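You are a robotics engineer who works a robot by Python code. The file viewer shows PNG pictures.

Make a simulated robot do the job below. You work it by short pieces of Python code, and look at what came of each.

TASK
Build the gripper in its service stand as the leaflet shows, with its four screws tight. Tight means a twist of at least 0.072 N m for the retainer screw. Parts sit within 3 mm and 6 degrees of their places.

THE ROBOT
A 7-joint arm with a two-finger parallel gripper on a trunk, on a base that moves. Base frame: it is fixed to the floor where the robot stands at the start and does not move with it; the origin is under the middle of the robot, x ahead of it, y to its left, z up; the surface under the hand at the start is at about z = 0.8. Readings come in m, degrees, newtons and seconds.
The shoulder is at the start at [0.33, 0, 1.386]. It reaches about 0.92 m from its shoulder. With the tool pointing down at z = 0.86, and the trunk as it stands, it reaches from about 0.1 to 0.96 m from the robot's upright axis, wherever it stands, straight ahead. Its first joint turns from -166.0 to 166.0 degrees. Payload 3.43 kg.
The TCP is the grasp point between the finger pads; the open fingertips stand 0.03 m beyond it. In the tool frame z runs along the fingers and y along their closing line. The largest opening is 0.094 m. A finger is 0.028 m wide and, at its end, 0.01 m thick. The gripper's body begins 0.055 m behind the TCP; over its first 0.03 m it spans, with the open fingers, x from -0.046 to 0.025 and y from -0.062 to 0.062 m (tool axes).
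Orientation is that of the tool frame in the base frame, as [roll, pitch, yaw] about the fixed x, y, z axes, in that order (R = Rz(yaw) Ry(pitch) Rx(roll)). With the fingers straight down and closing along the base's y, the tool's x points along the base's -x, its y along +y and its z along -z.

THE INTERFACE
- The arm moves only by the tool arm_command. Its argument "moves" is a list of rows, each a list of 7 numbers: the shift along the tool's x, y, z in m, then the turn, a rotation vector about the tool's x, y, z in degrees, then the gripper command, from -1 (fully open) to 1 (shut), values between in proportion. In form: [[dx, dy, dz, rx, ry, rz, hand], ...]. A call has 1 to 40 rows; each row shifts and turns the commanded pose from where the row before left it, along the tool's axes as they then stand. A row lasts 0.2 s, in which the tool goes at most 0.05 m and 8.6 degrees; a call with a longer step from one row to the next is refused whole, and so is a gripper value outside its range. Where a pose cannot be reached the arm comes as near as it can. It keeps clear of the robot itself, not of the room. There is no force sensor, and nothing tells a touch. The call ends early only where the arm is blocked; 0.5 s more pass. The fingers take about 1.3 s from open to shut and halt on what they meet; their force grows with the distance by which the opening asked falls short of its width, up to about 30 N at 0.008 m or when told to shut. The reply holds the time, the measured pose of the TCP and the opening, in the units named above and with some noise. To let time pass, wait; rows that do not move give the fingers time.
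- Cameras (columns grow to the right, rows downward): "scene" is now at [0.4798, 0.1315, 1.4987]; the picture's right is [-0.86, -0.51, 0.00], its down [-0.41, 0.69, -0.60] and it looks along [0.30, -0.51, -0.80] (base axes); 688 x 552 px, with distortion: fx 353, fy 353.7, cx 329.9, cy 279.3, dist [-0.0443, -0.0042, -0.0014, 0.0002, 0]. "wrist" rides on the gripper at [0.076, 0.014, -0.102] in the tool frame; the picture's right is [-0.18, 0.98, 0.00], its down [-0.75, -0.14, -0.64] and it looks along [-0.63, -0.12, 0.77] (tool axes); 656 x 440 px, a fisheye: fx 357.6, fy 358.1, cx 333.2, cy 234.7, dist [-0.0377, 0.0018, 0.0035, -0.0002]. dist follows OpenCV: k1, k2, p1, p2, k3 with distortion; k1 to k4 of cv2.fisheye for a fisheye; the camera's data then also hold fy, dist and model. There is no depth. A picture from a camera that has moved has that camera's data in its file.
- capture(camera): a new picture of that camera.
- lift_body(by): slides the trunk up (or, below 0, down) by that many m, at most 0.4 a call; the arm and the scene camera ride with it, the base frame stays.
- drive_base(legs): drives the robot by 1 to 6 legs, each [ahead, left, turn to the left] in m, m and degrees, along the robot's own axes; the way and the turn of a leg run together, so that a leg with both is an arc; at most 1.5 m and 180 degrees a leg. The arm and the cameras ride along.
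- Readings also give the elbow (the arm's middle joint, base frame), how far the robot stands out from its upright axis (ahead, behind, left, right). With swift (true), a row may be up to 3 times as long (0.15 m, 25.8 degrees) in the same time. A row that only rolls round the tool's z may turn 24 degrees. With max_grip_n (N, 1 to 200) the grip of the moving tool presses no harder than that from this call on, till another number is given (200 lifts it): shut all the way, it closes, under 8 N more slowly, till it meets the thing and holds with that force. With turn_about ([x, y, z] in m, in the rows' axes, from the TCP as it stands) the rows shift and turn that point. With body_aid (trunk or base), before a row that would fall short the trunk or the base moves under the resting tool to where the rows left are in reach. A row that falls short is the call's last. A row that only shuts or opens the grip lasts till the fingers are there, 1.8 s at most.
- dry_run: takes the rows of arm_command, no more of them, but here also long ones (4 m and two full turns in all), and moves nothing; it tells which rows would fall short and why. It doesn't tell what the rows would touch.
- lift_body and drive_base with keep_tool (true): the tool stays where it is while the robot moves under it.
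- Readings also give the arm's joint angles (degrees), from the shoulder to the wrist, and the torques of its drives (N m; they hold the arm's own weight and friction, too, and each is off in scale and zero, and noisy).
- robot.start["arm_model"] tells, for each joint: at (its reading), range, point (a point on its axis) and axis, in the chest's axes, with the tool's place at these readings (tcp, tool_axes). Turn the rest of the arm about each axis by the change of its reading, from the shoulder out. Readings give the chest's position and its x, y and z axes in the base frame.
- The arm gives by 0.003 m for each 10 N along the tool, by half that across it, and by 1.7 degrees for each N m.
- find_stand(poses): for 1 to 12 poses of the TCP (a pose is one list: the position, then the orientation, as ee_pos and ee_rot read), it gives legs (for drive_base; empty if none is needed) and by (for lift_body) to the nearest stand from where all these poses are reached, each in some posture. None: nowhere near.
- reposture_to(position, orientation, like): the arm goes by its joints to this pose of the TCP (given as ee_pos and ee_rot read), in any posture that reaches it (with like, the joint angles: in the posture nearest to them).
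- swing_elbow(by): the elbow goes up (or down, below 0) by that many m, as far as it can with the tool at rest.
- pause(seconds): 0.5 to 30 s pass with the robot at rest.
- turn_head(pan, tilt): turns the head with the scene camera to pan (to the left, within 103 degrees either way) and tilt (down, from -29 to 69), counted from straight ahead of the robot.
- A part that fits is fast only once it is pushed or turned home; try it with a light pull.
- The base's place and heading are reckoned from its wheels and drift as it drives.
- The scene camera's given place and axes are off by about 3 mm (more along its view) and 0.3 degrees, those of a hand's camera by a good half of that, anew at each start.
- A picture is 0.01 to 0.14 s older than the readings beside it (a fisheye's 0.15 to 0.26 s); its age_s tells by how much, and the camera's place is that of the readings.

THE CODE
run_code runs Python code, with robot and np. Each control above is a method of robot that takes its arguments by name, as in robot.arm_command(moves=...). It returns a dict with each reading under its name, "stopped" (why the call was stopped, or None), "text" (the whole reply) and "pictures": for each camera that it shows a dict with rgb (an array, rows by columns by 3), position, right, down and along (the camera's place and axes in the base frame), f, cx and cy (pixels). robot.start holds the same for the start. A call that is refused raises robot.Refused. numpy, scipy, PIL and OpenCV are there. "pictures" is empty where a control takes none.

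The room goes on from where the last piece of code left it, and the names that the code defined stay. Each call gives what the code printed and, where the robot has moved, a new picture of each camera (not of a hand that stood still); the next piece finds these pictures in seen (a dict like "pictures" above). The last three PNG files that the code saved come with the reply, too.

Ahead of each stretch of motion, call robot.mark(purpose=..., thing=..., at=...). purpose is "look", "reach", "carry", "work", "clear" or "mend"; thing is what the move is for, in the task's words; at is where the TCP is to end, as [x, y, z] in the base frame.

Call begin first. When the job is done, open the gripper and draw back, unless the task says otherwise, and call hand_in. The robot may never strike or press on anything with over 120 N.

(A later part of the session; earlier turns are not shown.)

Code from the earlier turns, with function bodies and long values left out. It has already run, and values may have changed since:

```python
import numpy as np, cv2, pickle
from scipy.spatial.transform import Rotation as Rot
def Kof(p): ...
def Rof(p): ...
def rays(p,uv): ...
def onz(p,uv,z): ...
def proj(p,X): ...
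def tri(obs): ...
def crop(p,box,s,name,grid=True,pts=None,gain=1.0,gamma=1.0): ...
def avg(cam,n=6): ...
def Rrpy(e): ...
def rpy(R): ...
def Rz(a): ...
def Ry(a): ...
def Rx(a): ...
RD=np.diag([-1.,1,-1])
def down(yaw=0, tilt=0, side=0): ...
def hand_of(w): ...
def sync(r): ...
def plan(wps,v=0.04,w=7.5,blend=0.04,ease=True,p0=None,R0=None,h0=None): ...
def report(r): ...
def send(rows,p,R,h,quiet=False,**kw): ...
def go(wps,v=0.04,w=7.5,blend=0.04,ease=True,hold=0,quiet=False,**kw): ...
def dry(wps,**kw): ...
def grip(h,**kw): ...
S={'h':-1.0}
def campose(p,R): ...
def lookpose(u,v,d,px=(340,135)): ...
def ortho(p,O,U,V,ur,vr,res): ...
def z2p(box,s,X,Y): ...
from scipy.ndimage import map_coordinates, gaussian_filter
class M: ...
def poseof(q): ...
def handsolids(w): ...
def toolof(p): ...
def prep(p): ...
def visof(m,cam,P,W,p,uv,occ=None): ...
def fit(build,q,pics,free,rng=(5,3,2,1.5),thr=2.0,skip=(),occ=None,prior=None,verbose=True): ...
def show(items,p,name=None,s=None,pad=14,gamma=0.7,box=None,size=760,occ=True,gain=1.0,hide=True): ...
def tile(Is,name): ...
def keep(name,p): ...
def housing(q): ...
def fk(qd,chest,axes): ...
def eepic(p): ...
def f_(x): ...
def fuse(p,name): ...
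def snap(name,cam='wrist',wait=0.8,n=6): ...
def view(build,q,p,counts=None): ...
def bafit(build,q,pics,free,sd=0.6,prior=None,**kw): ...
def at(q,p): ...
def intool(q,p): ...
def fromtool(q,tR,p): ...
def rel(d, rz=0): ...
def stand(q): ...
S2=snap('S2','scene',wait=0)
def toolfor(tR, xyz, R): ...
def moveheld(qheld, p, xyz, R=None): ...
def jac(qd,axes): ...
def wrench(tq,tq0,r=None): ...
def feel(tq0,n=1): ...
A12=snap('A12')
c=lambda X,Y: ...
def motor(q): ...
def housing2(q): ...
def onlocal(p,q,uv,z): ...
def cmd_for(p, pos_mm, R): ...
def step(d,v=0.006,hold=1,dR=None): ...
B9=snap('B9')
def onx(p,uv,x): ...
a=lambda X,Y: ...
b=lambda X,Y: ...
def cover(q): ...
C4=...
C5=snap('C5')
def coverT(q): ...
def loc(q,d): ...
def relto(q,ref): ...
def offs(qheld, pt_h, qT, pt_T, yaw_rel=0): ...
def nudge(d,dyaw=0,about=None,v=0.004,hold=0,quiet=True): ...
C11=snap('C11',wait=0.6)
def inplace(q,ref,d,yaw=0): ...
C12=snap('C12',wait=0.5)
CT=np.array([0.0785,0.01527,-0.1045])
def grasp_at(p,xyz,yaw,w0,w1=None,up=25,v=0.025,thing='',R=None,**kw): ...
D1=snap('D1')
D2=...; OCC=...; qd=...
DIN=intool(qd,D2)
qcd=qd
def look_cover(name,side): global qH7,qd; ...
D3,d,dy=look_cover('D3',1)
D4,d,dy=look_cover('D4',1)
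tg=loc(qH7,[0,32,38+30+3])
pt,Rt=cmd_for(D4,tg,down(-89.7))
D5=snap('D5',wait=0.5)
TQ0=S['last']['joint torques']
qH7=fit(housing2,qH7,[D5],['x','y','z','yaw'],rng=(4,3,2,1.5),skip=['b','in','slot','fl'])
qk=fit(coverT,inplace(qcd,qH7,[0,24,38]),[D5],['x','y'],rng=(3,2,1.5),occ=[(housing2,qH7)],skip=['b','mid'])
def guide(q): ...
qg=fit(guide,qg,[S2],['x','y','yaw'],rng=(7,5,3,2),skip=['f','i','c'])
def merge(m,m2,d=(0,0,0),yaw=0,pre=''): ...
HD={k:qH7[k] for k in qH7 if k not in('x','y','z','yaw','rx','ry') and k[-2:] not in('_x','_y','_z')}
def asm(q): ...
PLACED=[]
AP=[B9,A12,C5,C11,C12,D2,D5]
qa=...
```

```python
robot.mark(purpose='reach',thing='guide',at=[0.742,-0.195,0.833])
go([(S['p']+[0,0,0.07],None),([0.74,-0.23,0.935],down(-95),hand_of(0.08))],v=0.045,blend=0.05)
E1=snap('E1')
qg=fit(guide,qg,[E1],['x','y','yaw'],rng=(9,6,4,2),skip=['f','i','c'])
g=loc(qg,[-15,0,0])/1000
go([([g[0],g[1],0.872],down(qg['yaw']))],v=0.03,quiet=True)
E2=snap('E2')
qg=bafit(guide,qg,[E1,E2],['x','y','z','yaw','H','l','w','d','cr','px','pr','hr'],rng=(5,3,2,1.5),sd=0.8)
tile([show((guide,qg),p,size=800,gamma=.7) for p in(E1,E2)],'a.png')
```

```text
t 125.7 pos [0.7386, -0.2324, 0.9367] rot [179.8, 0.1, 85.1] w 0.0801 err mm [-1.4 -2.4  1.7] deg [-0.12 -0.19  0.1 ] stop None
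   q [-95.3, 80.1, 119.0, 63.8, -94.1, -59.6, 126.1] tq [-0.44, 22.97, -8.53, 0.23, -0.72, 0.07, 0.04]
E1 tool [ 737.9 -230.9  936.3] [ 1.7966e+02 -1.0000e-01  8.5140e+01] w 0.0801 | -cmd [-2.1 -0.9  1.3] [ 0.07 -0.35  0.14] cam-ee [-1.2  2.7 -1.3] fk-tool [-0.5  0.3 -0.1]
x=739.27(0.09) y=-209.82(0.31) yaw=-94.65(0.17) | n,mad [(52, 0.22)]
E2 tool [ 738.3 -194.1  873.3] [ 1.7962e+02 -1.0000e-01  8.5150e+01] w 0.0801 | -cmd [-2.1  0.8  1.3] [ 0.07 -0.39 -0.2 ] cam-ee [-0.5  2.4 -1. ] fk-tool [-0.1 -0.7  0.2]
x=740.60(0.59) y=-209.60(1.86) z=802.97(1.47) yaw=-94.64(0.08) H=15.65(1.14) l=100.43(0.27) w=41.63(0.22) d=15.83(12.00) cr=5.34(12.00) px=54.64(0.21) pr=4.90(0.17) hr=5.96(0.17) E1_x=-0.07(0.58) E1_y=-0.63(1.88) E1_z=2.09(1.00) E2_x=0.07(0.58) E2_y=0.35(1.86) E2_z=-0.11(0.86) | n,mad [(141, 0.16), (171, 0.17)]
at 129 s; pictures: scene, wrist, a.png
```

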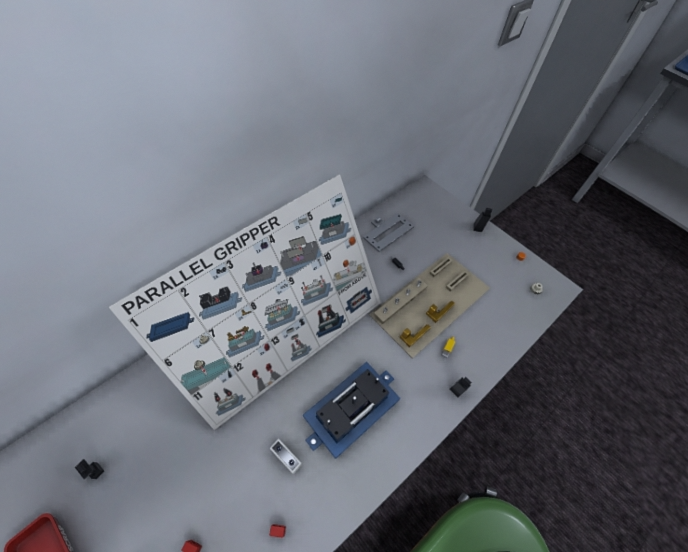

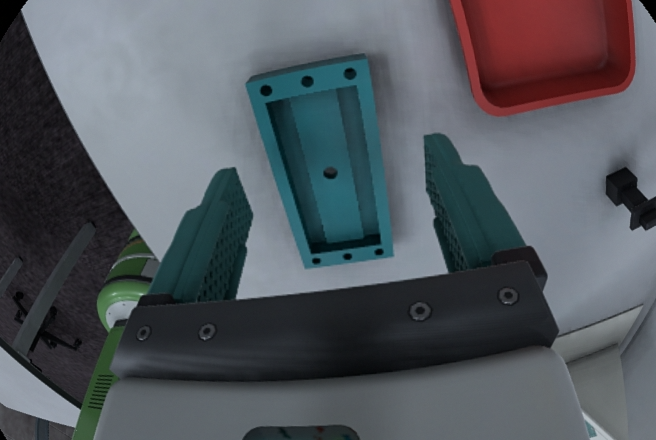

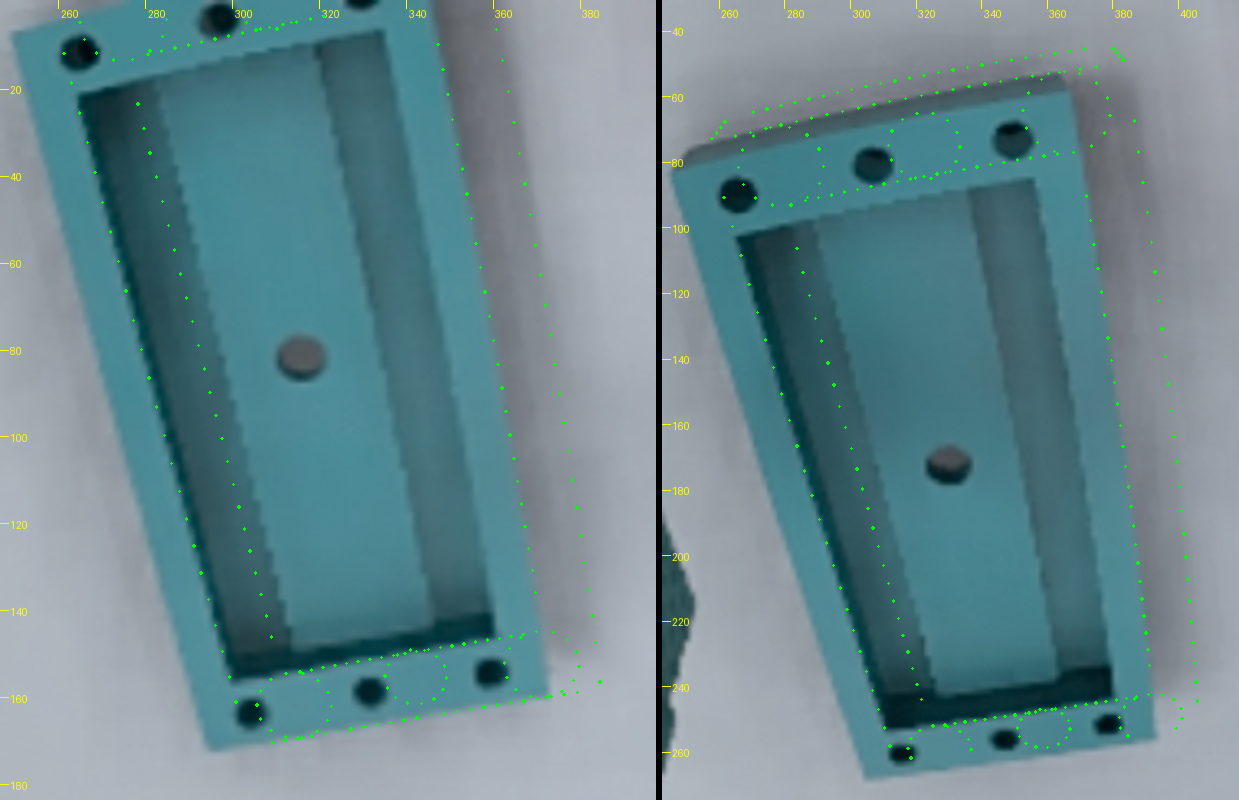

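```python
h7=r'''
def coarse(build,q,p,rx=12,ry=12,yaws=(0,),st=0.5,skip=(),occ=None,cap=25):
    g=prep(p);g=np.stack([gaussian_filter(c,0.7) for c in g]);gx=np.gradient(g,axis=2);gy=np.gradient(g,axis=1);best=(-1,)
    dd=np.array([(a,b,0) for a in np.arange(-rx,rx+.01,st) for b in np.arange(-ry,ry+.01,st)])/1000
    for dyaw in yaws:
        q2=dict(q,yaw=q['yaw']+dyaw);m,cam,P,T,cn,tg,W,TW=view(build,q2,p);uv=proj(p,W)
        v=visof(m,cam,P,W,p,uv,occ)&~np.isin(tg,list(skip));W=W[v];tv=proj(p,W+TW[v]*1e-4)-uv[v];tv/=np.linalg.norm(tv,axis=1)[:,None]+1e-12
        U=proj(p,(W[None]+dd[:,None]).reshape(-1,3)).reshape(len(dd),-1,2)
        iu=np.clip(U[...,0].round().astype(int),0,g.shape[2]-1);iv=np.clip(U[...,1].round().astype(int),0,g.shape[1]-1)
        sc=np.sqrt(np.minimum(np.sqrt(((-gx[:,iv,iu]*tv[:,1]+gy[:,iv,iu]*tv[:,0])**2).mean(0)),cap)).mean(1);k=sc.argmax()
        if sc[k]>best[0]: best=(sc[k],dict(q2,x=q['x']+dd[k,0]*1000,y=q['y']+dd[k,1]*1000))
    print('coarse',round(float(best[0]),2),{k:round(float(best[1][k]),1) for k in('x','y','yaw')});return best[1]
def clean(q): return {k:v for k,v in q.items() if k[-2:] not in('_x','_y','_z')}
'''
open('h7.py','w').write(h7);exec(h7)
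def guide(q):
    m=M();L=q['L']/2;W=q['W']/2;H=q['H'];l=q['l']/2;w=q['w']/2;f=H-q['d'];s=q['st']/2
    m.rect(-L,L,-W,W,H,tag='o');m.rect(-L,L,-W,W,0,tag='b');m.rect(-l,l,-w,w,H,tag='i');m.rect(-l,l,-s,s,f,tag='f')
    m.circ(0,0,f,q['cr'],tag='c')
    for sg in(-1,1):
        m.solid(sg*l,sg*L,-W,W,0,H);m.solid(-L,L,sg*w,sg*W,0,H)
        m.circ(sg*q['px'],0,H,q['pr'],tag='p');m.seg((sg*l,s,f-q['dd']),(sg*l,w,f-q['dd']),tag='g',n=4);m.seg((sg*l,-s,f-q['dd']),(sg*l,-w,f-q['dd']),tag='g',n=4)
        m.seg((-l,sg*w,f-q['dd']),(l,sg*w,f-q['dd']),tag='g')
        for s2 in(-1,1): m.circ(sg*56,s2*20,H,q['hr'],tag='h');m.seg((sg*L,s2*W,0),(sg*L,s2*W,H),n=4,tag='v')
    m.solid(-L,L,-W,W,0,f-q['dd']);return m
qg=dict(x=733,y=-213,z=800,yaw=-94.6,L=124,W=58,H=14,l=100,w=42,d=9,cr=3.5,px=56.3,pr=2.6,hr=2.6,st=23,dd=0.5)
qg=coarse(guide,qg,E2,skip=['f','g','b'])
qg=bafit(guide,qg,[E1,E2],['x','y','z','yaw','H','l','w','d','cr','px','pr','hr','st','dd'],rng=(4,3,2,1.5),sd=0.8)
tile([show((guide,qg),p,size=800,gamma=.7) for p in(E1,E2)],'a.png');print(intool(qg,E2)[0])
```

```text
coarse 3.61 {'x': 732.0, 'y': -212.5, 'yaw': -94.6}
x=732.34(0.63) y=-212.61(0.94) z=799.42(0.77) yaw=-94.69(0.04) H=15.13(0.46) l=99.92(0.13) w=44.23(0.08) d=8.40(0.18) cr=3.89(0.09) px=55.96(0.10) pr=2.82(0.06) hr=2.82(0.05) st=23.49(0.11) dd=2.75(0.27) E1_x=-0.13(0.63) E1_y=-0.28(0.94) E1_z=-0.06(0.59) E2_x=0.13(0.63) E2_y=0.28(0.94) E2_z=0.06(0.59) | n,mad [(367, 0.12), (410, 0.13)]
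[-18.80432409  -4.81045644  73.77412405]
at 129 s; pictures: a.png
```

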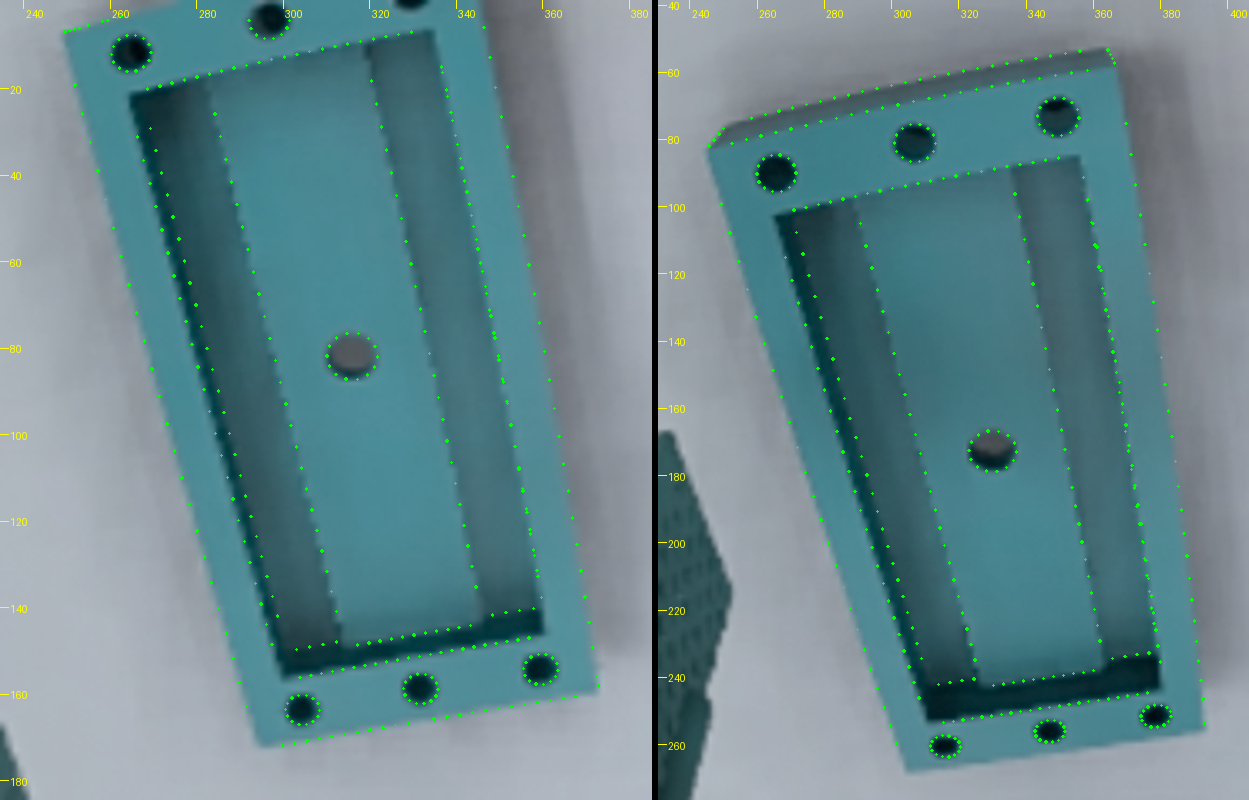

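```python
qg=clean(at(qg,E2));qg['px']=56
r=grasp_at(E2,loc(qg,[-15,0,33.5]),qg['yaw'],0.076,0.07,thing='guide')
if abs(r['width']-0.0575)<0.003:
    robot.mark(purpose='carry',thing='guide',at=[0.738,-0.678,0.881])
    qa=clean(qa)
    tg=loc(qa,[-15,0,69+33.5+12])/1000;p0=S['p'].copy()
    go([(p0+[0,0,0.05],None),([0.738,-0.40,0.94],None),(tg+[0,0,0.012],down(-89.65)),(tg,None)],v=0.045,blend=0.06)
    E3=snap('E3')
    qg3=fit(guide,fromtool(qg,(np.array([-15,0,33.5]),RD),E3),[E3],['x','y','z','yaw','rx','ry'],rng=(5,3,2,1.5));GIN=intool(qg3,E3);print(GIN[0],np.degrees(Rot.from_matrix(GIN[1]@RD).as_rotvec()).round(2))
    HD['px']=56
    qa=fit(asm,qa,[E3],['x','y','z','yaw'],rng=(5,3,2,1.5),occ=[(guide,qg3)])
    print(offs(qg3,[0,0,0],qa,[0,0,38]))
    show([(asm,qa),(guide,qg3)],E3,'a.png',size=1000,gamma=.6)
```

```text
t 130.9 pos [0.7351, -0.1982, 0.8324] rot [-179.6, 0.1, 85.6] w 0.0571 err mm [-0.7 -0.   0.7] deg [0.   0.02 0.09] stop None
   q [-85.6, 65.3, 114.9, 33.1, -96.0, -56.3, 144.1] tq [-0.21, 23.0, -5.32, 0.2, -0.84, -0.01, 0.09]
t 134.1 pos [0.7388, -0.6782, 0.9266] rot [179.9, -0.1, 90.3] w 0.0571 err mm [ 0.6 -0.2  2.4] deg [ 0.1  -0.1  -0.05] stop None
   q [-74.5, 69.7, 124.0, 122.0, -53.5, -75.0, 31.9] tq [-0.69, 12.96, -7.41, 5.65, -1.01, 0.04, 0.13]
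E3 tool [ 738.2 -676.2  926.7] [ 1.7992e+02 -1.4000e-01  9.0210e+01] w 0.0571 | -cmd [0.  1.8 2.6] [ 0.14 -0.08 -0.14] cam-ee [-1.3  3.2  0.1] fk-tool [ 0.7 -1.7 -0.2]
x=738.39(0.08) y=-691.50(0.09) z=892.81(0.20) yaw=-90.16(0.07) rx=0.54(0.37) ry=0.30(0.19) | n,mad [(270, 0.19)]
[-15.35807195   0.04432743  33.8747769 ] [-0.46  0.16  0.37]
x=738.41(0.15) y=-691.55(0.09) z=810.31(0.43) yaw=-89.52(0.14) | n,mad [(161, 0.25)]
(array([ 1.66435944e-02, -4.66448909e-02, -4.44998423e+01]), 0.6353074869186912)
at 135 s; pictures: scene, wrist, a.png
```

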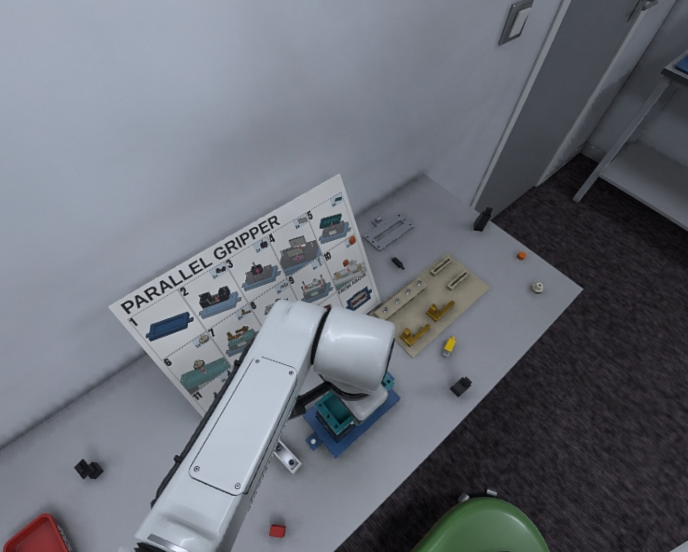

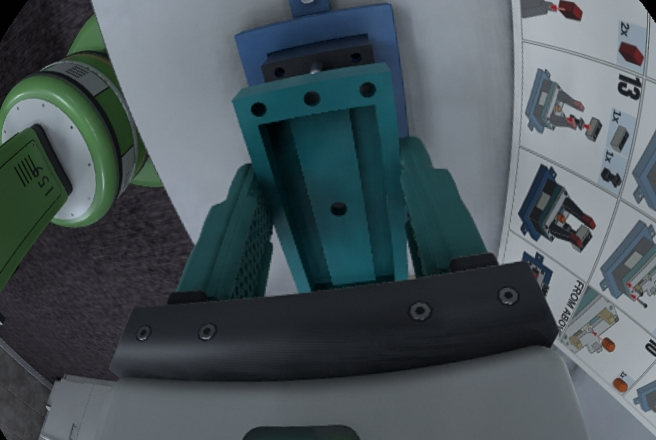

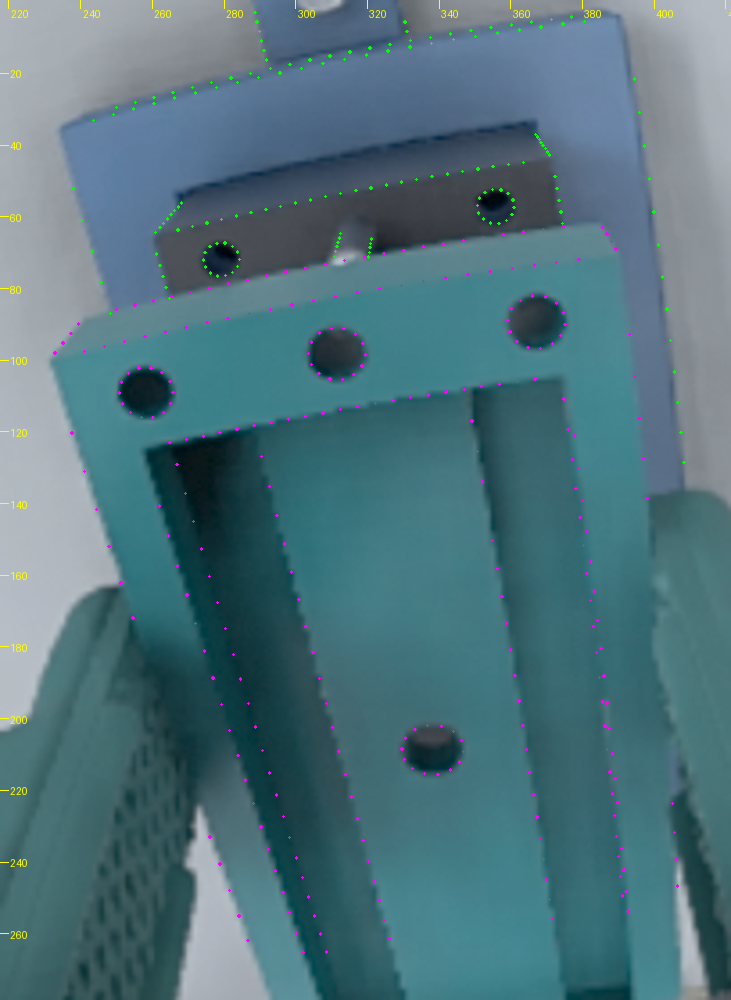

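```python
def look(name,held,tgtpt,heldpt=(0,0,0),yaw_rel=0,free=('x','y','z','yaw'),skip=(),wait=0.6,yawprior=None):
    global qa,qhh
    b,q0,IN=held;p=snap(name,wait=wait);qhh=fromtool(q0,IN,p)
    qa=fit(asm,qa,[p],list(free),rng=(4,3,2,1.5),occ=[(b,qhh)],skip=skip)
    d,dy=offs(qhh,heldpt,qa,tgtpt,yaw_rel);print('   corr',d.round(2),round(dy,2));return p,d,dy
HG=(guide,qg,GIN)
nudge([0,0,-11.5],0.5,about=[0,-15,0],v=0.008)
E4,d,dy=look('E4',HG,[0,0,38]);TQ0=S['last']['joint torques']
F,e=step([0.8*d[0],0.8*d[1],d[2]+23.5],v=0.004,dR=Rz(0.5*dy))
E5,d,dy=look('E5',HG,[0,0,38]);F=feel(TQ0)
show([(asm,qa),(guide,qhh)],E5,'a.png',size=900,gamma=.6)
```

```text
E4 tool [ 737.9 -677.5  915.4] [ 1.7991e+02 -1.4000e-01  9.0740e+01] w 0.0571 | -cmd [-0.2  0.5  2.7] [ 0.14 -0.08 -0.11] cam-ee [-0.3 -0.2  0.8] fk-tool [ 1.5 -1.2 -0. ]
x=737.83(0.17) y=-692.85(0.10) z=810.41(0.46) yaw=-89.62(0.16) | n,mad [(143, 0.28)]
   corr [ -0.32  -0.09 -33.05] 0.02
cmd [ 737.8 -678.1  903.1] ee-cmd [0.4 0.9 0.8] w 0.0571 F [1.7 0.2 1.1] M [ 0.    0.36 -0.  ]
E5 tool [ 736.9 -676.6  904.5] [ 1.7994e+02 -1.7000e-01  9.0760e+01] w 0.0571 | -cmd [-0.9  1.4  1.4] [ 0.18 -0.06 -0.1 ] cam-ee [-2.4  1.3  1.1] fk-tool [ 1.  -1.9  1. ]
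x=738.16(0.19) y=-692.05(0.10) z=809.36(0.44) yaw=-89.49(0.16) | n,mad [(126, 0.32)]
   corr [  0.98  -0.17 -23.25] 0.12
   F [ 1.2 -0.4  0.3] M [ 0.1   0.21 -0.04]
at 138 s; pictures: scene, wrist, a.png
```

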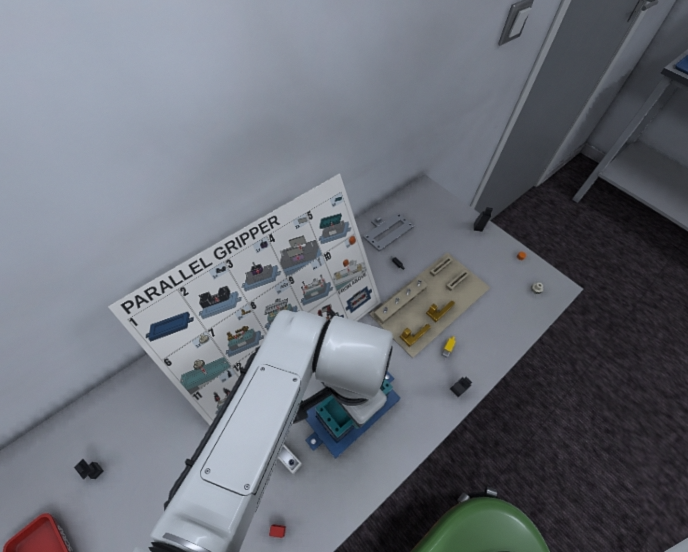

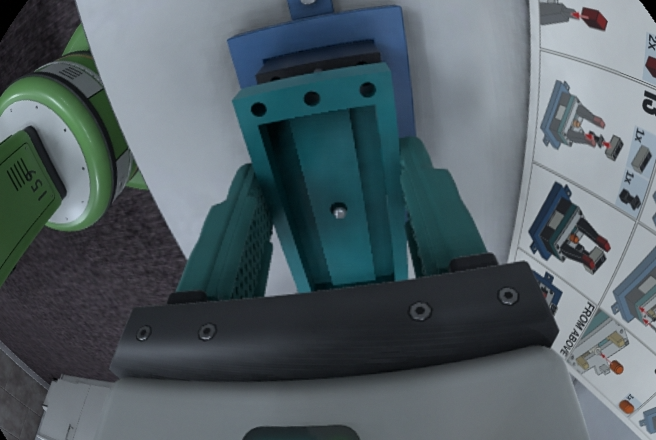

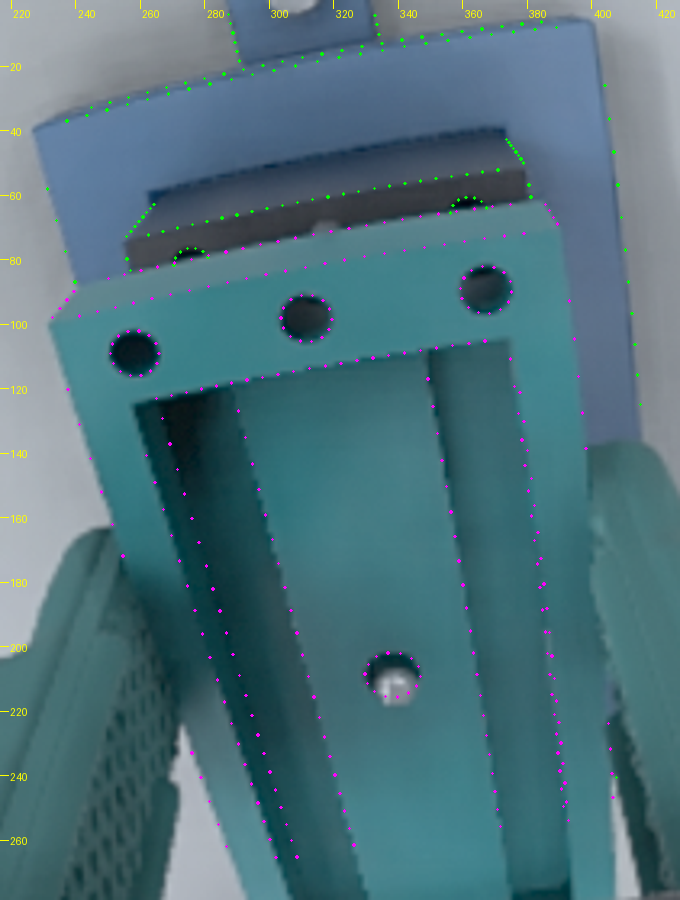

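```python
F,e=step([0.7,-0.1,-6],v=0.003)
if F[2]<5:
    F,e=step([0,0,-15],v=0.006)
    if F[2]<8:
        robot.mark(purpose='work',thing='guide',at=[0.738,-0.678,0.881])
        F,e=step([0,0,-9],v=0.004)
E6,d,dy=look('E6',HG,[0,0,38]);F=feel(TQ0)
qg6=fit(guide,qhh,[E6],['x','y','z','yaw','rx','ry'],rng=(3,2,1.5),skip=['c','p','b','v']);print(relto(qg6,qa))
show([(asm,qa),(guide,qg6)],E6,'a.png',size=900,gamma=.6)
```

```text
cmd [ 738.5 -678.2  897.1] ee-cmd [-0.2 -0.7  1.2] w 0.0571 F [ 0.5 -0.7 -0.1] M [ 0.18  0.13 -0.04]
cmd [ 738.5 -678.2  882.1] ee-cmd [0.8 0.3 0.9] w 0.0571 F [-0.2  0.4  1.5] M [ 0.05 -0.14 -0.01]
cmd [ 738.5 -678.2  873.1] ee-cmd [0.4 0.3 9.4] w 0.0571 F [ 1.7  3.  22.3] M [-0.47  0.76 -0.17]
E6 tool [ 738.7 -677.4  883. ] [-1.7955e+02  7.0000e-02  9.0730e+01] w 0.0571 | -cmd [0.2 0.7 9.9] [-0.08  0.45 -0.12] cam-ee [-0.4  0.9  1.1] fk-tool [ 1.  -1.1 -1. ]
x=737.90(0.09) y=-693.04(0.08) z=810.78(0.28) yaw=-89.61(0.09) | n,mad [(132, 0.26)]
   corr [-0.77 -0.19 -0.4 ] 0.03
   F [ 0.4  3.2 22.7] M [-0.5   0.47 -0.11]
x=738.76(0.12) y=-692.81(0.22) z=849.49(0.35) yaw=-89.59(0.10) rx=0.25(0.48) ry=-0.01(0.48) | n,mad [(209, 0.21)]
(array([-0.23,  0.86, 38.71]), 0.02)
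at 142 s; pictures: scene, wrist, a.png
```

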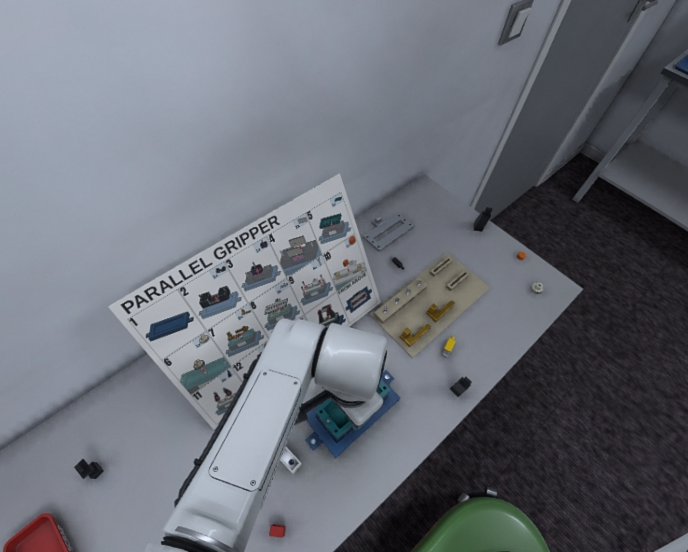

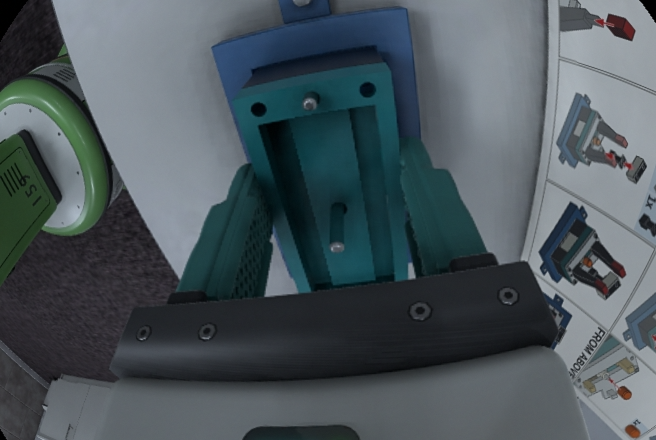

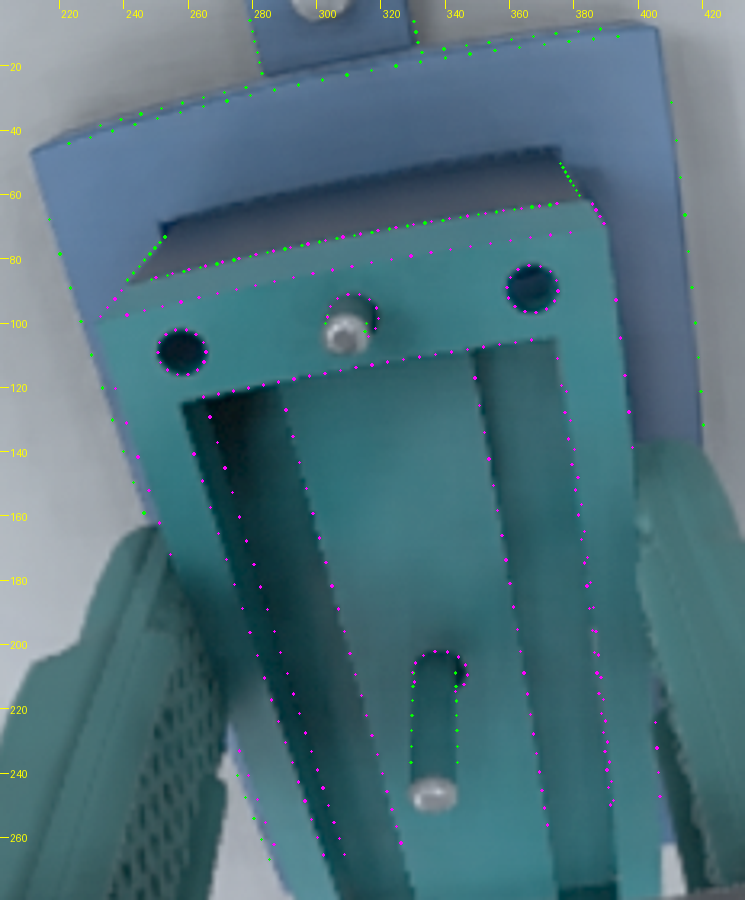

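```python
F,e=step([-0.65,0,8.6],v=0.006,hold=0)
robot.mark(purpose='clear',thing='guide',at=[0.738,-0.69,0.93])
grip(hand_of(0.072),quiet=True)
go([(S['p']+[0,0,0.02],None),([0.738,-0.685,0.93],None)],v=0.03,quiet=True)
E7=snap('E7')
GD={k:v for k,v in clean(qg).items() if k not in('x','y','z','yaw','rx','ry')}
qg7=fit(guide,inplace(qg,qa,[0,0,38]),[E7],['x','y','z','yaw'],rng=(4,3,2,1.5),skip=['c','p','b','v'])
qa=fit(asm,qa,[E7],['x','y','z','yaw'],rng=(4,3,2,1.5),occ=[(guide,qg7)]);print(relto(qg7,qa))
show([(asm,qa),(guide,qg7)],E7,'a.png',size=900,gamma=.6)
print(tri([(C4,(208,283)),(D1,(164,289))]),onz(D1,(164,289),0.81))
crop(C4,(185,260,235,310),14,'b.png')
```

```text
cmd [ 737.9 -678.2  881.7] ee-cmd [-1.3  0.2  0.3] w 0.0571 F [2.5 1.7 0.8] M [-0.42  0.5  -0.09]
E7 tool [ 737.8 -683.6  932.5] [ 1.7998e+02 -1.6000e-01  9.0830e+01] w 0.0721 | -cmd [-0.2  1.4  2.5] [ 0.16 -0.01 -0.03] cam-ee [-0.6  3.1 -1.1] fk-tool [ 0.9 -1.3 -1.3]
x=737.41(0.04) y=-692.81(0.07) z=848.95(0.13) yaw=-89.42(0.06) | n,mad [(349, 0.15)]
x=737.90(0.08) y=-692.83(0.08) z=810.81(0.33) yaw=-89.51(0.09) | n,mad [(140, 0.21)]
(array([-3.000e-02, -4.900e-01,  3.815e+01]), 0.09)
(array([ 0.66401368, -1.19678366,  0.80273937]), [array([0.1, 0.3]), array([-0. , -0.3])]) [ 0.67107253 -1.18981633  0.81      ]
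at 145 s; pictures: scene, wrist, a.png, b.png
```

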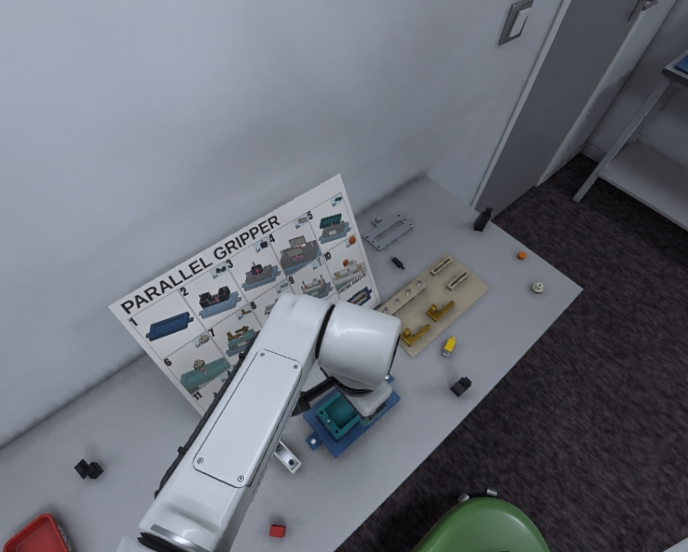

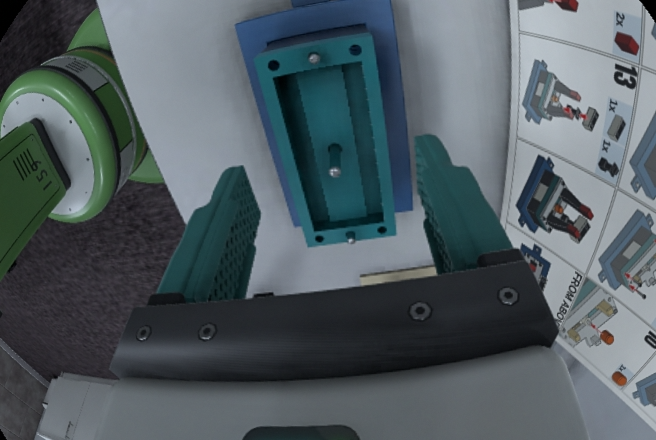

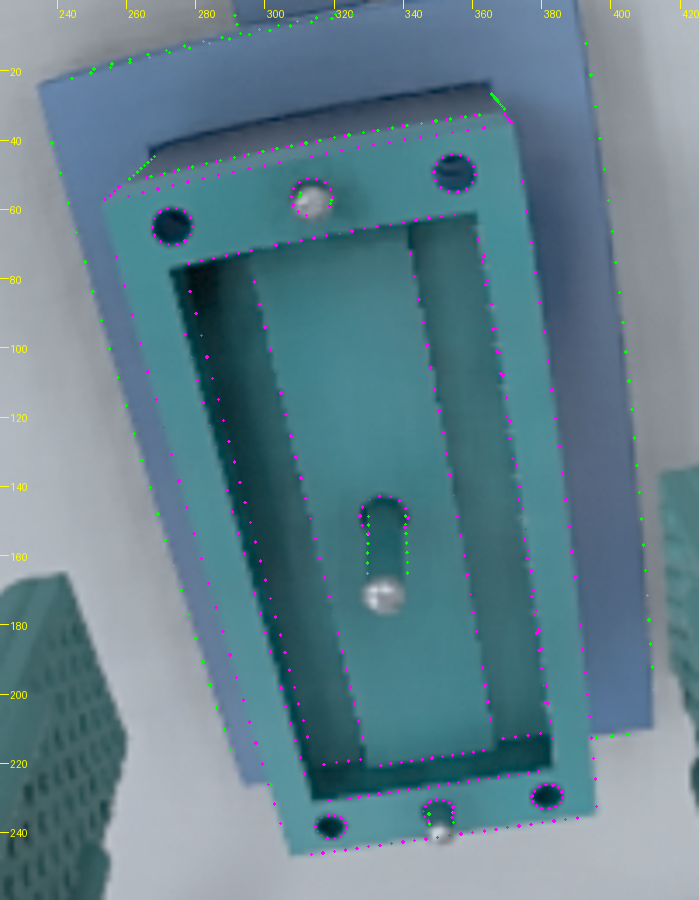

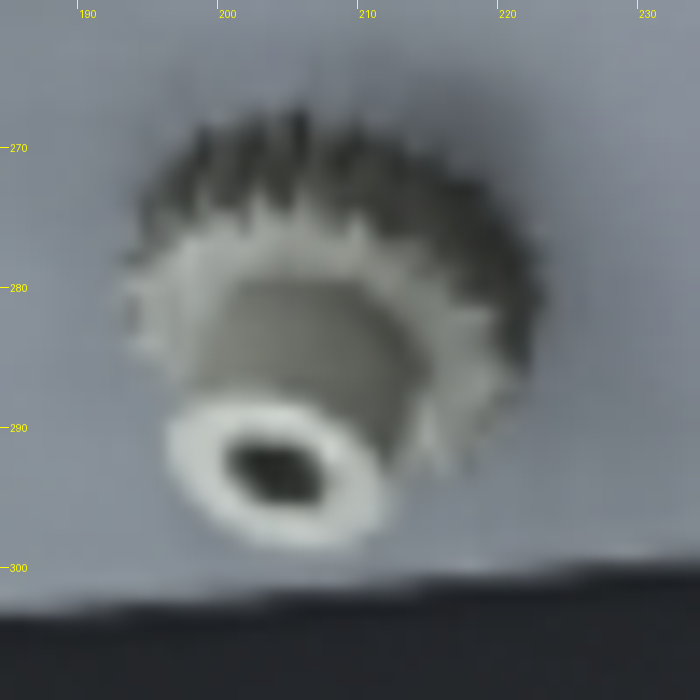

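```python
def addguide(m,q):
    m.e=[e for e in m.e if e[4] not in('Hhole','Hwin','Hpin','H')]
    g=guide(GD);g.e=[e for e in g.e if e[4] not in('c','p','v')];merge(m,g,(q['gx'],q['gy'],38),pre='G')
    m.e=[e for e in m.e if e[4]!='shaft'];m.cyl(0,0,3,47,67,n=8,tag='shaft')
PLACED=[addguide];qa.update(gx=0,gy=-0.45)
qa=fit(asm,qa,[E7],['x','y','z','yaw','gx','gy'],rng=(2,1.5))
def pinion(q):
    m=M();m.cyl(0,0,q['R'],0,q['h'],sil=False);m.circ(0,0,q['h'],q['R'],n=24,tag='gear');m.circ(0,0,0,q['R'],n=24,tag='gear')
    m.cyl(0,0,q['r'],q['h'],q['H'],n=5,tag='hub');m.circ(0,0,q['H'],q['r'],n=24,tag='top');m.circ(0,0,q['H'],q['b'],n=18,tag='bore');m.circ(0,0,q['h'],q['r'],n=18,tag='foot');return m
robot.mark(purpose='reach',thing='pinion',at=[0.666,-1.195,0.84])
go([(S['p']+[0,-0.03,0.02],None),([0.70,-1.0,0.955],None,hand_of(0.04)),([0.668,-1.225,0.90],down(-90))],v=0.045,blend=0.05)
F1=snap('F1')
uv=proj(F1,[0.666,-1.195,0.81]);crop(F1,(uv[0]-35,uv[1]-35,uv[0]+35,uv[1]+35),11,'a.png')
```

```text
x=737.89(0.07) y=-692.25(0.20) z=810.90(0.12) yaw=-89.43(0.05) gx=0.60(0.21) gy=-0.48(0.08) | n,mad [(486, 0.17)]
t 149.2 pos [0.6685, -1.2231, 0.9011] rot [179.7, -0.1, 89.9] w 0.0402 err mm [0.5 1.9 1.1] deg [ 0.1 -0.3 -0.1] stop None
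   q [32.6, 47.4, 69.3, 65.9, -43.3, -87.8, -0.2] tq [-0.29, 17.96, -6.9, 6.98, -0.9, -0.03, 0.14]
F1 tool [  667.4 -1222.2   901.1] [ 1.7975e+02 -1.6000e-01  8.9860e+01] w 0.0402 | -cmd [-0.6  2.8  1.1] [ 0.16 -0.25 -0.14] cam-ee [-2.5  1.8  0. ] fk-tool [ 1.  -1.2  0.5]
at 150 s; pictures: scene, wrist, a.png
```

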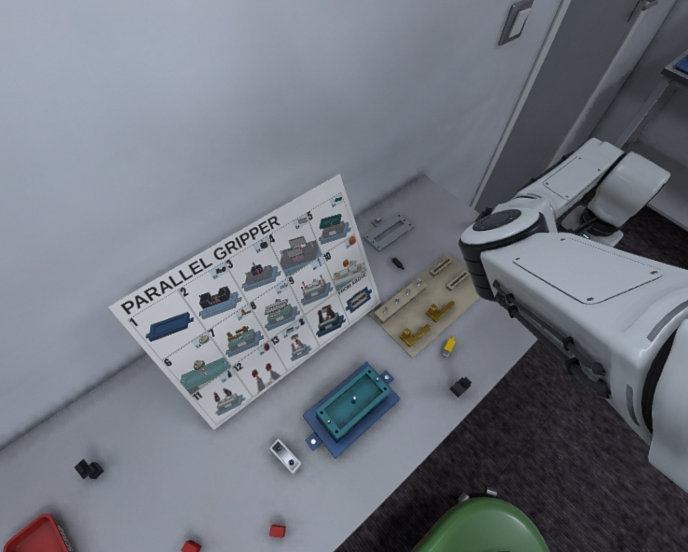

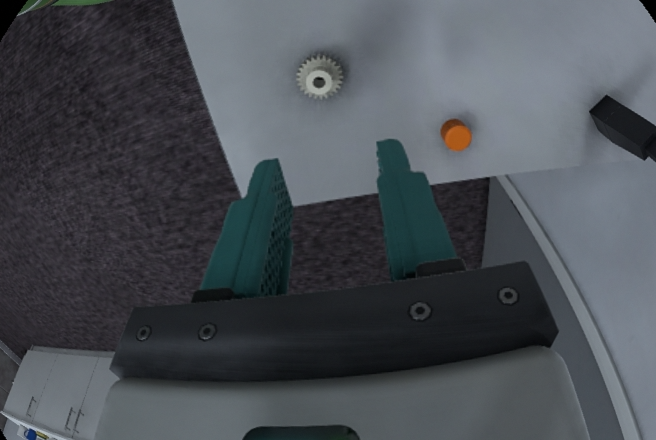

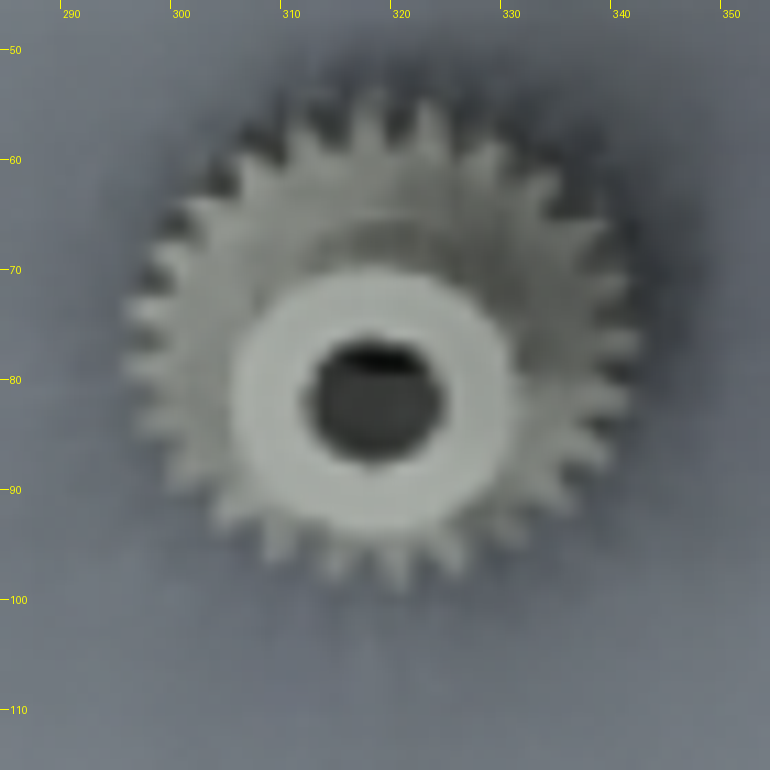

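```python
c=onz(F1,(318.4,81.8),0.818)*1000
qp=dict(x=c[0],y=c[1],z=800,yaw=0,R=12.3,h=8,r=7,H=18,b=3.4)
qp=fit(pinion,qp,[F1],['x','y','r','b'],rng=(2,1.5),skip=['gear','foot','hub'])
for p in(C4,D1):
    q_=fit(pinion,qp,[p],['x','y'],rng=(6,4,2),skip=['gear','foot'],verbose=False)
    for a_ in'xy': qp[p['name']+'_'+a_]=q_[a_]-qp[a_]
qp=bafit(pinion,qp,[F1,C4,D1],['x','y','r','b','H','h'],rng=(2,1.5,1.5),sd=0.9,skip=['gear'])
tile([show((pinion,qp),p,size=450,gamma=.9,pad=6) for p in(F1,C4,D1)],'a.png')
```

```text
x=665.82(0.08) y=-1192.79(0.08) r=6.97(0.08) b=3.25(0.08) | n,mad [(42, 0.06)]
x=665.84(1.15) y=-1192.67(2.29) r=6.91(0.31) b=3.25(0.16) H=18.43(8.12) h=7.56(8.59) F1_x=-0.00(0.89) F1_y=-0.00(0.90) F1_z=-0.00(0.90) C4_x=0.00(0.90) C4_y=0.00(0.90) C4_z=0.00(0.90) D1_x=0.00(0.90) D1_y=0.00(0.90) D1_z=0.00(0.90) | n,mad [(60, 0.08), (0, 0), (0, 0)]
at 150 s; pictures: a.png
```

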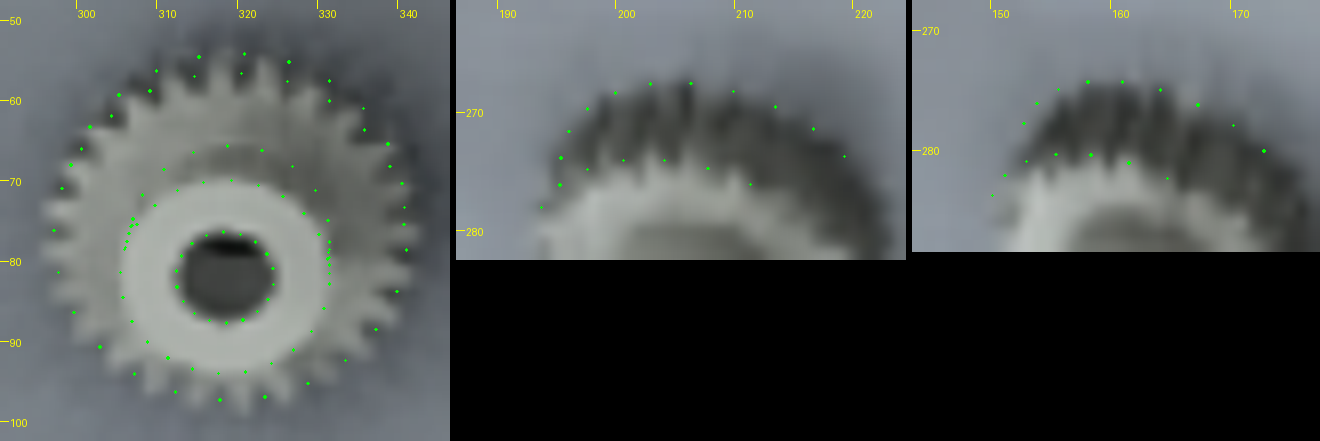

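```python
h8=r'''
BODY=np.array([(105,374),(116,338),(129,304),(250,293),(400,277),(529,258),(561,330),(600,440),(90,440)],np.float32)
BMASK=np.zeros((440,656),np.uint8);cv2.fillPoly(BMASK,[BODY.astype(np.int32)],1)
def handsolids(w):
    m=M();w=w*500
    for sg in(-1,1):
        m.solid(-14.5,14.5,sg*(w-.2),sg*(w+11),-60,30.5);m.solid(-17,17,sg*(w-3),sg*(w+14.5),-60,3);m.solid(-20,21,sg*(w-3),sg*(w+19),-60,-38)
    return m
def visof(m,cam,P,W,p,uv,occ=None):
    v=m.visible(P,cam);H,Wd=p['rgb'].shape[:2]
    v&=(uv[:,0]>3)&(uv[:,0]<Wd-4)&(uv[:,1]>3)&(uv[:,1]<H-4)
    if p['model']=='fisheye' and 'width' in p:
        pt,Rt=toolof(p);v&=handsolids(p['width']).visible((W-pt)@Rt*1000,CT*1000,eps=0)
        v&=BMASK[np.clip(uv[:,1].astype(int),0,439),np.clip(uv[:,0].astype(int),0,655)]==0
    for poly in p.get('mask',[]):
        v&=np.array([cv2.pointPolygonTest(np.array(poly,np.float32),(float(a),float(b)),False)<0 for a,b in uv])
    if occ:
        for b2,q2 in occ:
            t,R=poseof(q2);v&=b2(q2).visible((W*1000-t)@R,R.T@(p['position']*1000-t))
    return v
'''
open('h8.py','w').write(h8);exec(h8)
print(tri([(C4,(204.1,293.3)),(F1,(318.4,81.8))]))
qp=bafit(pinion,dict(clean(qp),H=18,h=8),[F1,C4,D1],['x','y','r','b','H','h'],rng=(3,2,1.5,1.5),sd=0.9,skip=['gear'])
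tile([show((pinion,qp),p,size=450,gamma=.9,pad=6) for p in(F1,C4,D1)],'a.png')
```

```text
(array([ 0.66591444, -1.19283221,  0.81773626]), [array([-0.2, -0.1]), array([0.3, 0.2])])
x=666.22(1.06) y=-1193.44(2.08) r=6.80(0.13) b=3.14(0.10) H=17.42(1.93) h=7.21(2.03) F1_x=-0.08(0.91) F1_y=1.64(1.69) F1_z=4.31(3.17) C4_x=-0.21(0.98) C4_y=0.08(0.83) C4_z=0.02(0.79) D1_x=0.44(1.55) D1_y=-0.31(1.07) D1_z=-0.09(0.82) | n,mad [(60, 0.08), (56, 0.09), (55, 0.12)]
at 150 s; pictures: a.png
```

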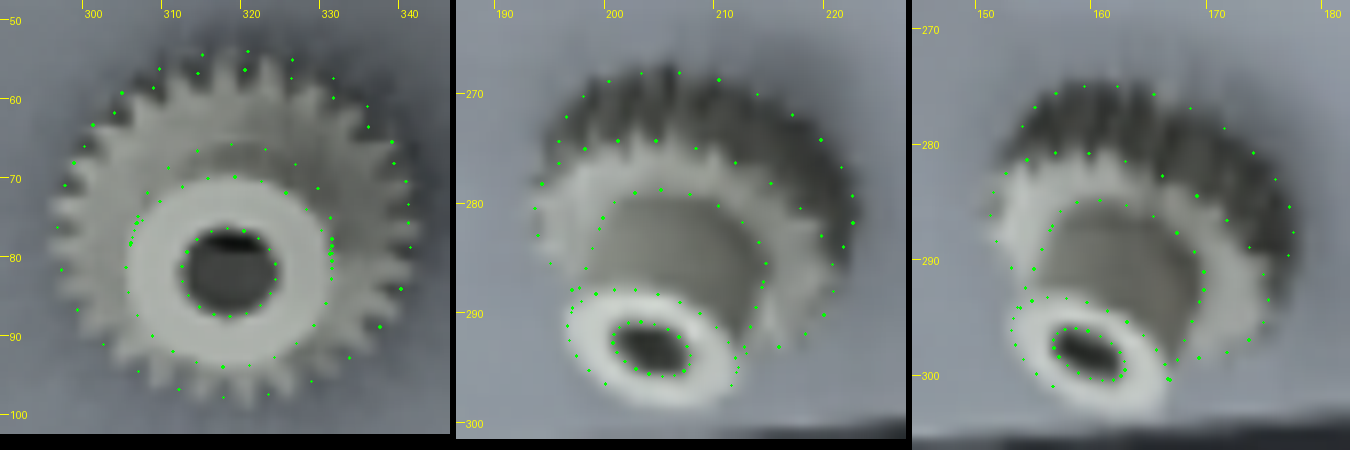

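```python
h3b=open('h3.py').read()
i0=h3b.index('def fit(');i1=h3b.index('def show(')
src=h3b[i0:i1].replace("out.append(np.array([(qq[k]-a)/b for k,(a,b) in prior.items()]))","out.append(np.repeat([(qq[k]-a)/b/8 for k,(a,b) in prior.items()],64))")
open('h9.py','w').write(src);exec(src)
qp=dict(x=665.85,y=-1192.8,z=800,yaw=0,R=12.3,h=8,r=7,H=18,b=3.27)
r=grasp_at(F1,[665.85,-1192.8-6,839.3],-90,0.03,0.026,thing='pinion')
if abs(r['width']-0.0133)<0.002:
    F2=snap('F2',wait=0.5)
    robot.mark(purpose='carry',thing='pinion',at=[0.738,-0.699,0.894])
    tg=loc(qa,[6,0,69+39+14])/1000;p0=S['p'].copy()
    go([(p0+[0,0,0.06],None),([0.725,-0.9,0.96],None),(tg+[0,0,0.015],down(-89.6)),(tg,None)],v=0.045,blend=0.06)
    F3=snap('F3')
    qp3=coarse(pinion,fromtool(qp,(np.array([6,0,39.3]),RD),F3),F3,rx=3,ry=3,st=.25,skip=['gear'])
    qp3=fit(pinion,qp3,[F3],['x','y'],rng=(2,1.5),skip=['gear']);print(intool(qp3,F3)[0])
    qp3b=fit(pinion,qp3,[F3],['x','y','z'],rng=(2,1.5),skip=['gear']);print(intool(qp3b,F3)[0])
    qa=fit(asm,qa,[F3],['x','y','z','yaw'],rng=(5,3,2,1.5),occ=[(pinion,qp3)])
    print(offs(qp3,[0,0,0],qa,[0,0,69]))
    tile([show([(asm,qa),(pinion,qp3)],F3,size=800,gamma=.6),show((pinion,qp3),F3,size=700,gamma=.8)],'a.png')
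```

```text
t 152.4 pos [0.6676, -1.2018, 0.8405] rot [-179.9, 0.2, 90.4] w 0.0118 err mm [ 1.1 -0.2  2.3] deg [-0.04 -0.15  0.26] stop None
   q [30.6, 43.0, 72.2, 61.8, -41.3, -80.5, 1.8] tq [-0.17, 17.27, -6.35, 7.15, -0.96, -0.01, 0.07]
F2 tool [  666.6 -1200.7   841. ] [-179.95    0.18   90.4 ] w 0.0118 | -cmd [0.1 0.8 2.8] [-0.02 -0.19  0.26] cam-ee [-2.3  2.1  1. ] fk-tool [ 0.8 -0.5 -0.6]
t 156.4 pos [0.7363, -0.6957, 0.9329] rot [179.9, 0.1, 90.3] w 0.0118 err mm [-1.6  2.5  0. ] deg [-0.1 -0.1 -0.1] stop None
   q [-73.6, 67.4, 122.5, 123.7, -52.5, -78.4, 30.0] tq [0.47, 11.34, -7.0, 5.57, -0.85, -0.08, 0.05]
F3 tool [ 736.  -695.5  932.8] [1.7983e+02 2.0000e-02 9.0320e+01] w 0.0118 | -cmd [-2.   2.7 -0. ] [-0.02 -0.17 -0.08] cam-ee [-0.6  0.7  0.3] fk-tool [ 0.7 -0.2  0.6]
coarse 2.7 {'x': 736.3, 'y': -688.5, 'yaw': -89.7}
x=736.30(0.14) y=-688.62(0.11) | n,mad [(27, 0.2)]
[ 6.92559032  0.23688868 39.30034359]
x=736.00(0.35) y=-689.69(1.19) z=891.48(2.25) | n,mad [(28, 0.17)]
[ 5.85873009 -0.07577627 41.36576006]
x=738.07(0.04) y=-692.25(0.06) z=810.13(0.23) yaw=-89.53(0.07) | n,mad [(268, 0.17)]
(array([  1.76447923,  -3.62798453, -14.41107914]), np.float64(0.15238646079794194))
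at 157 s; pictures: scene, wrist, a.png
```

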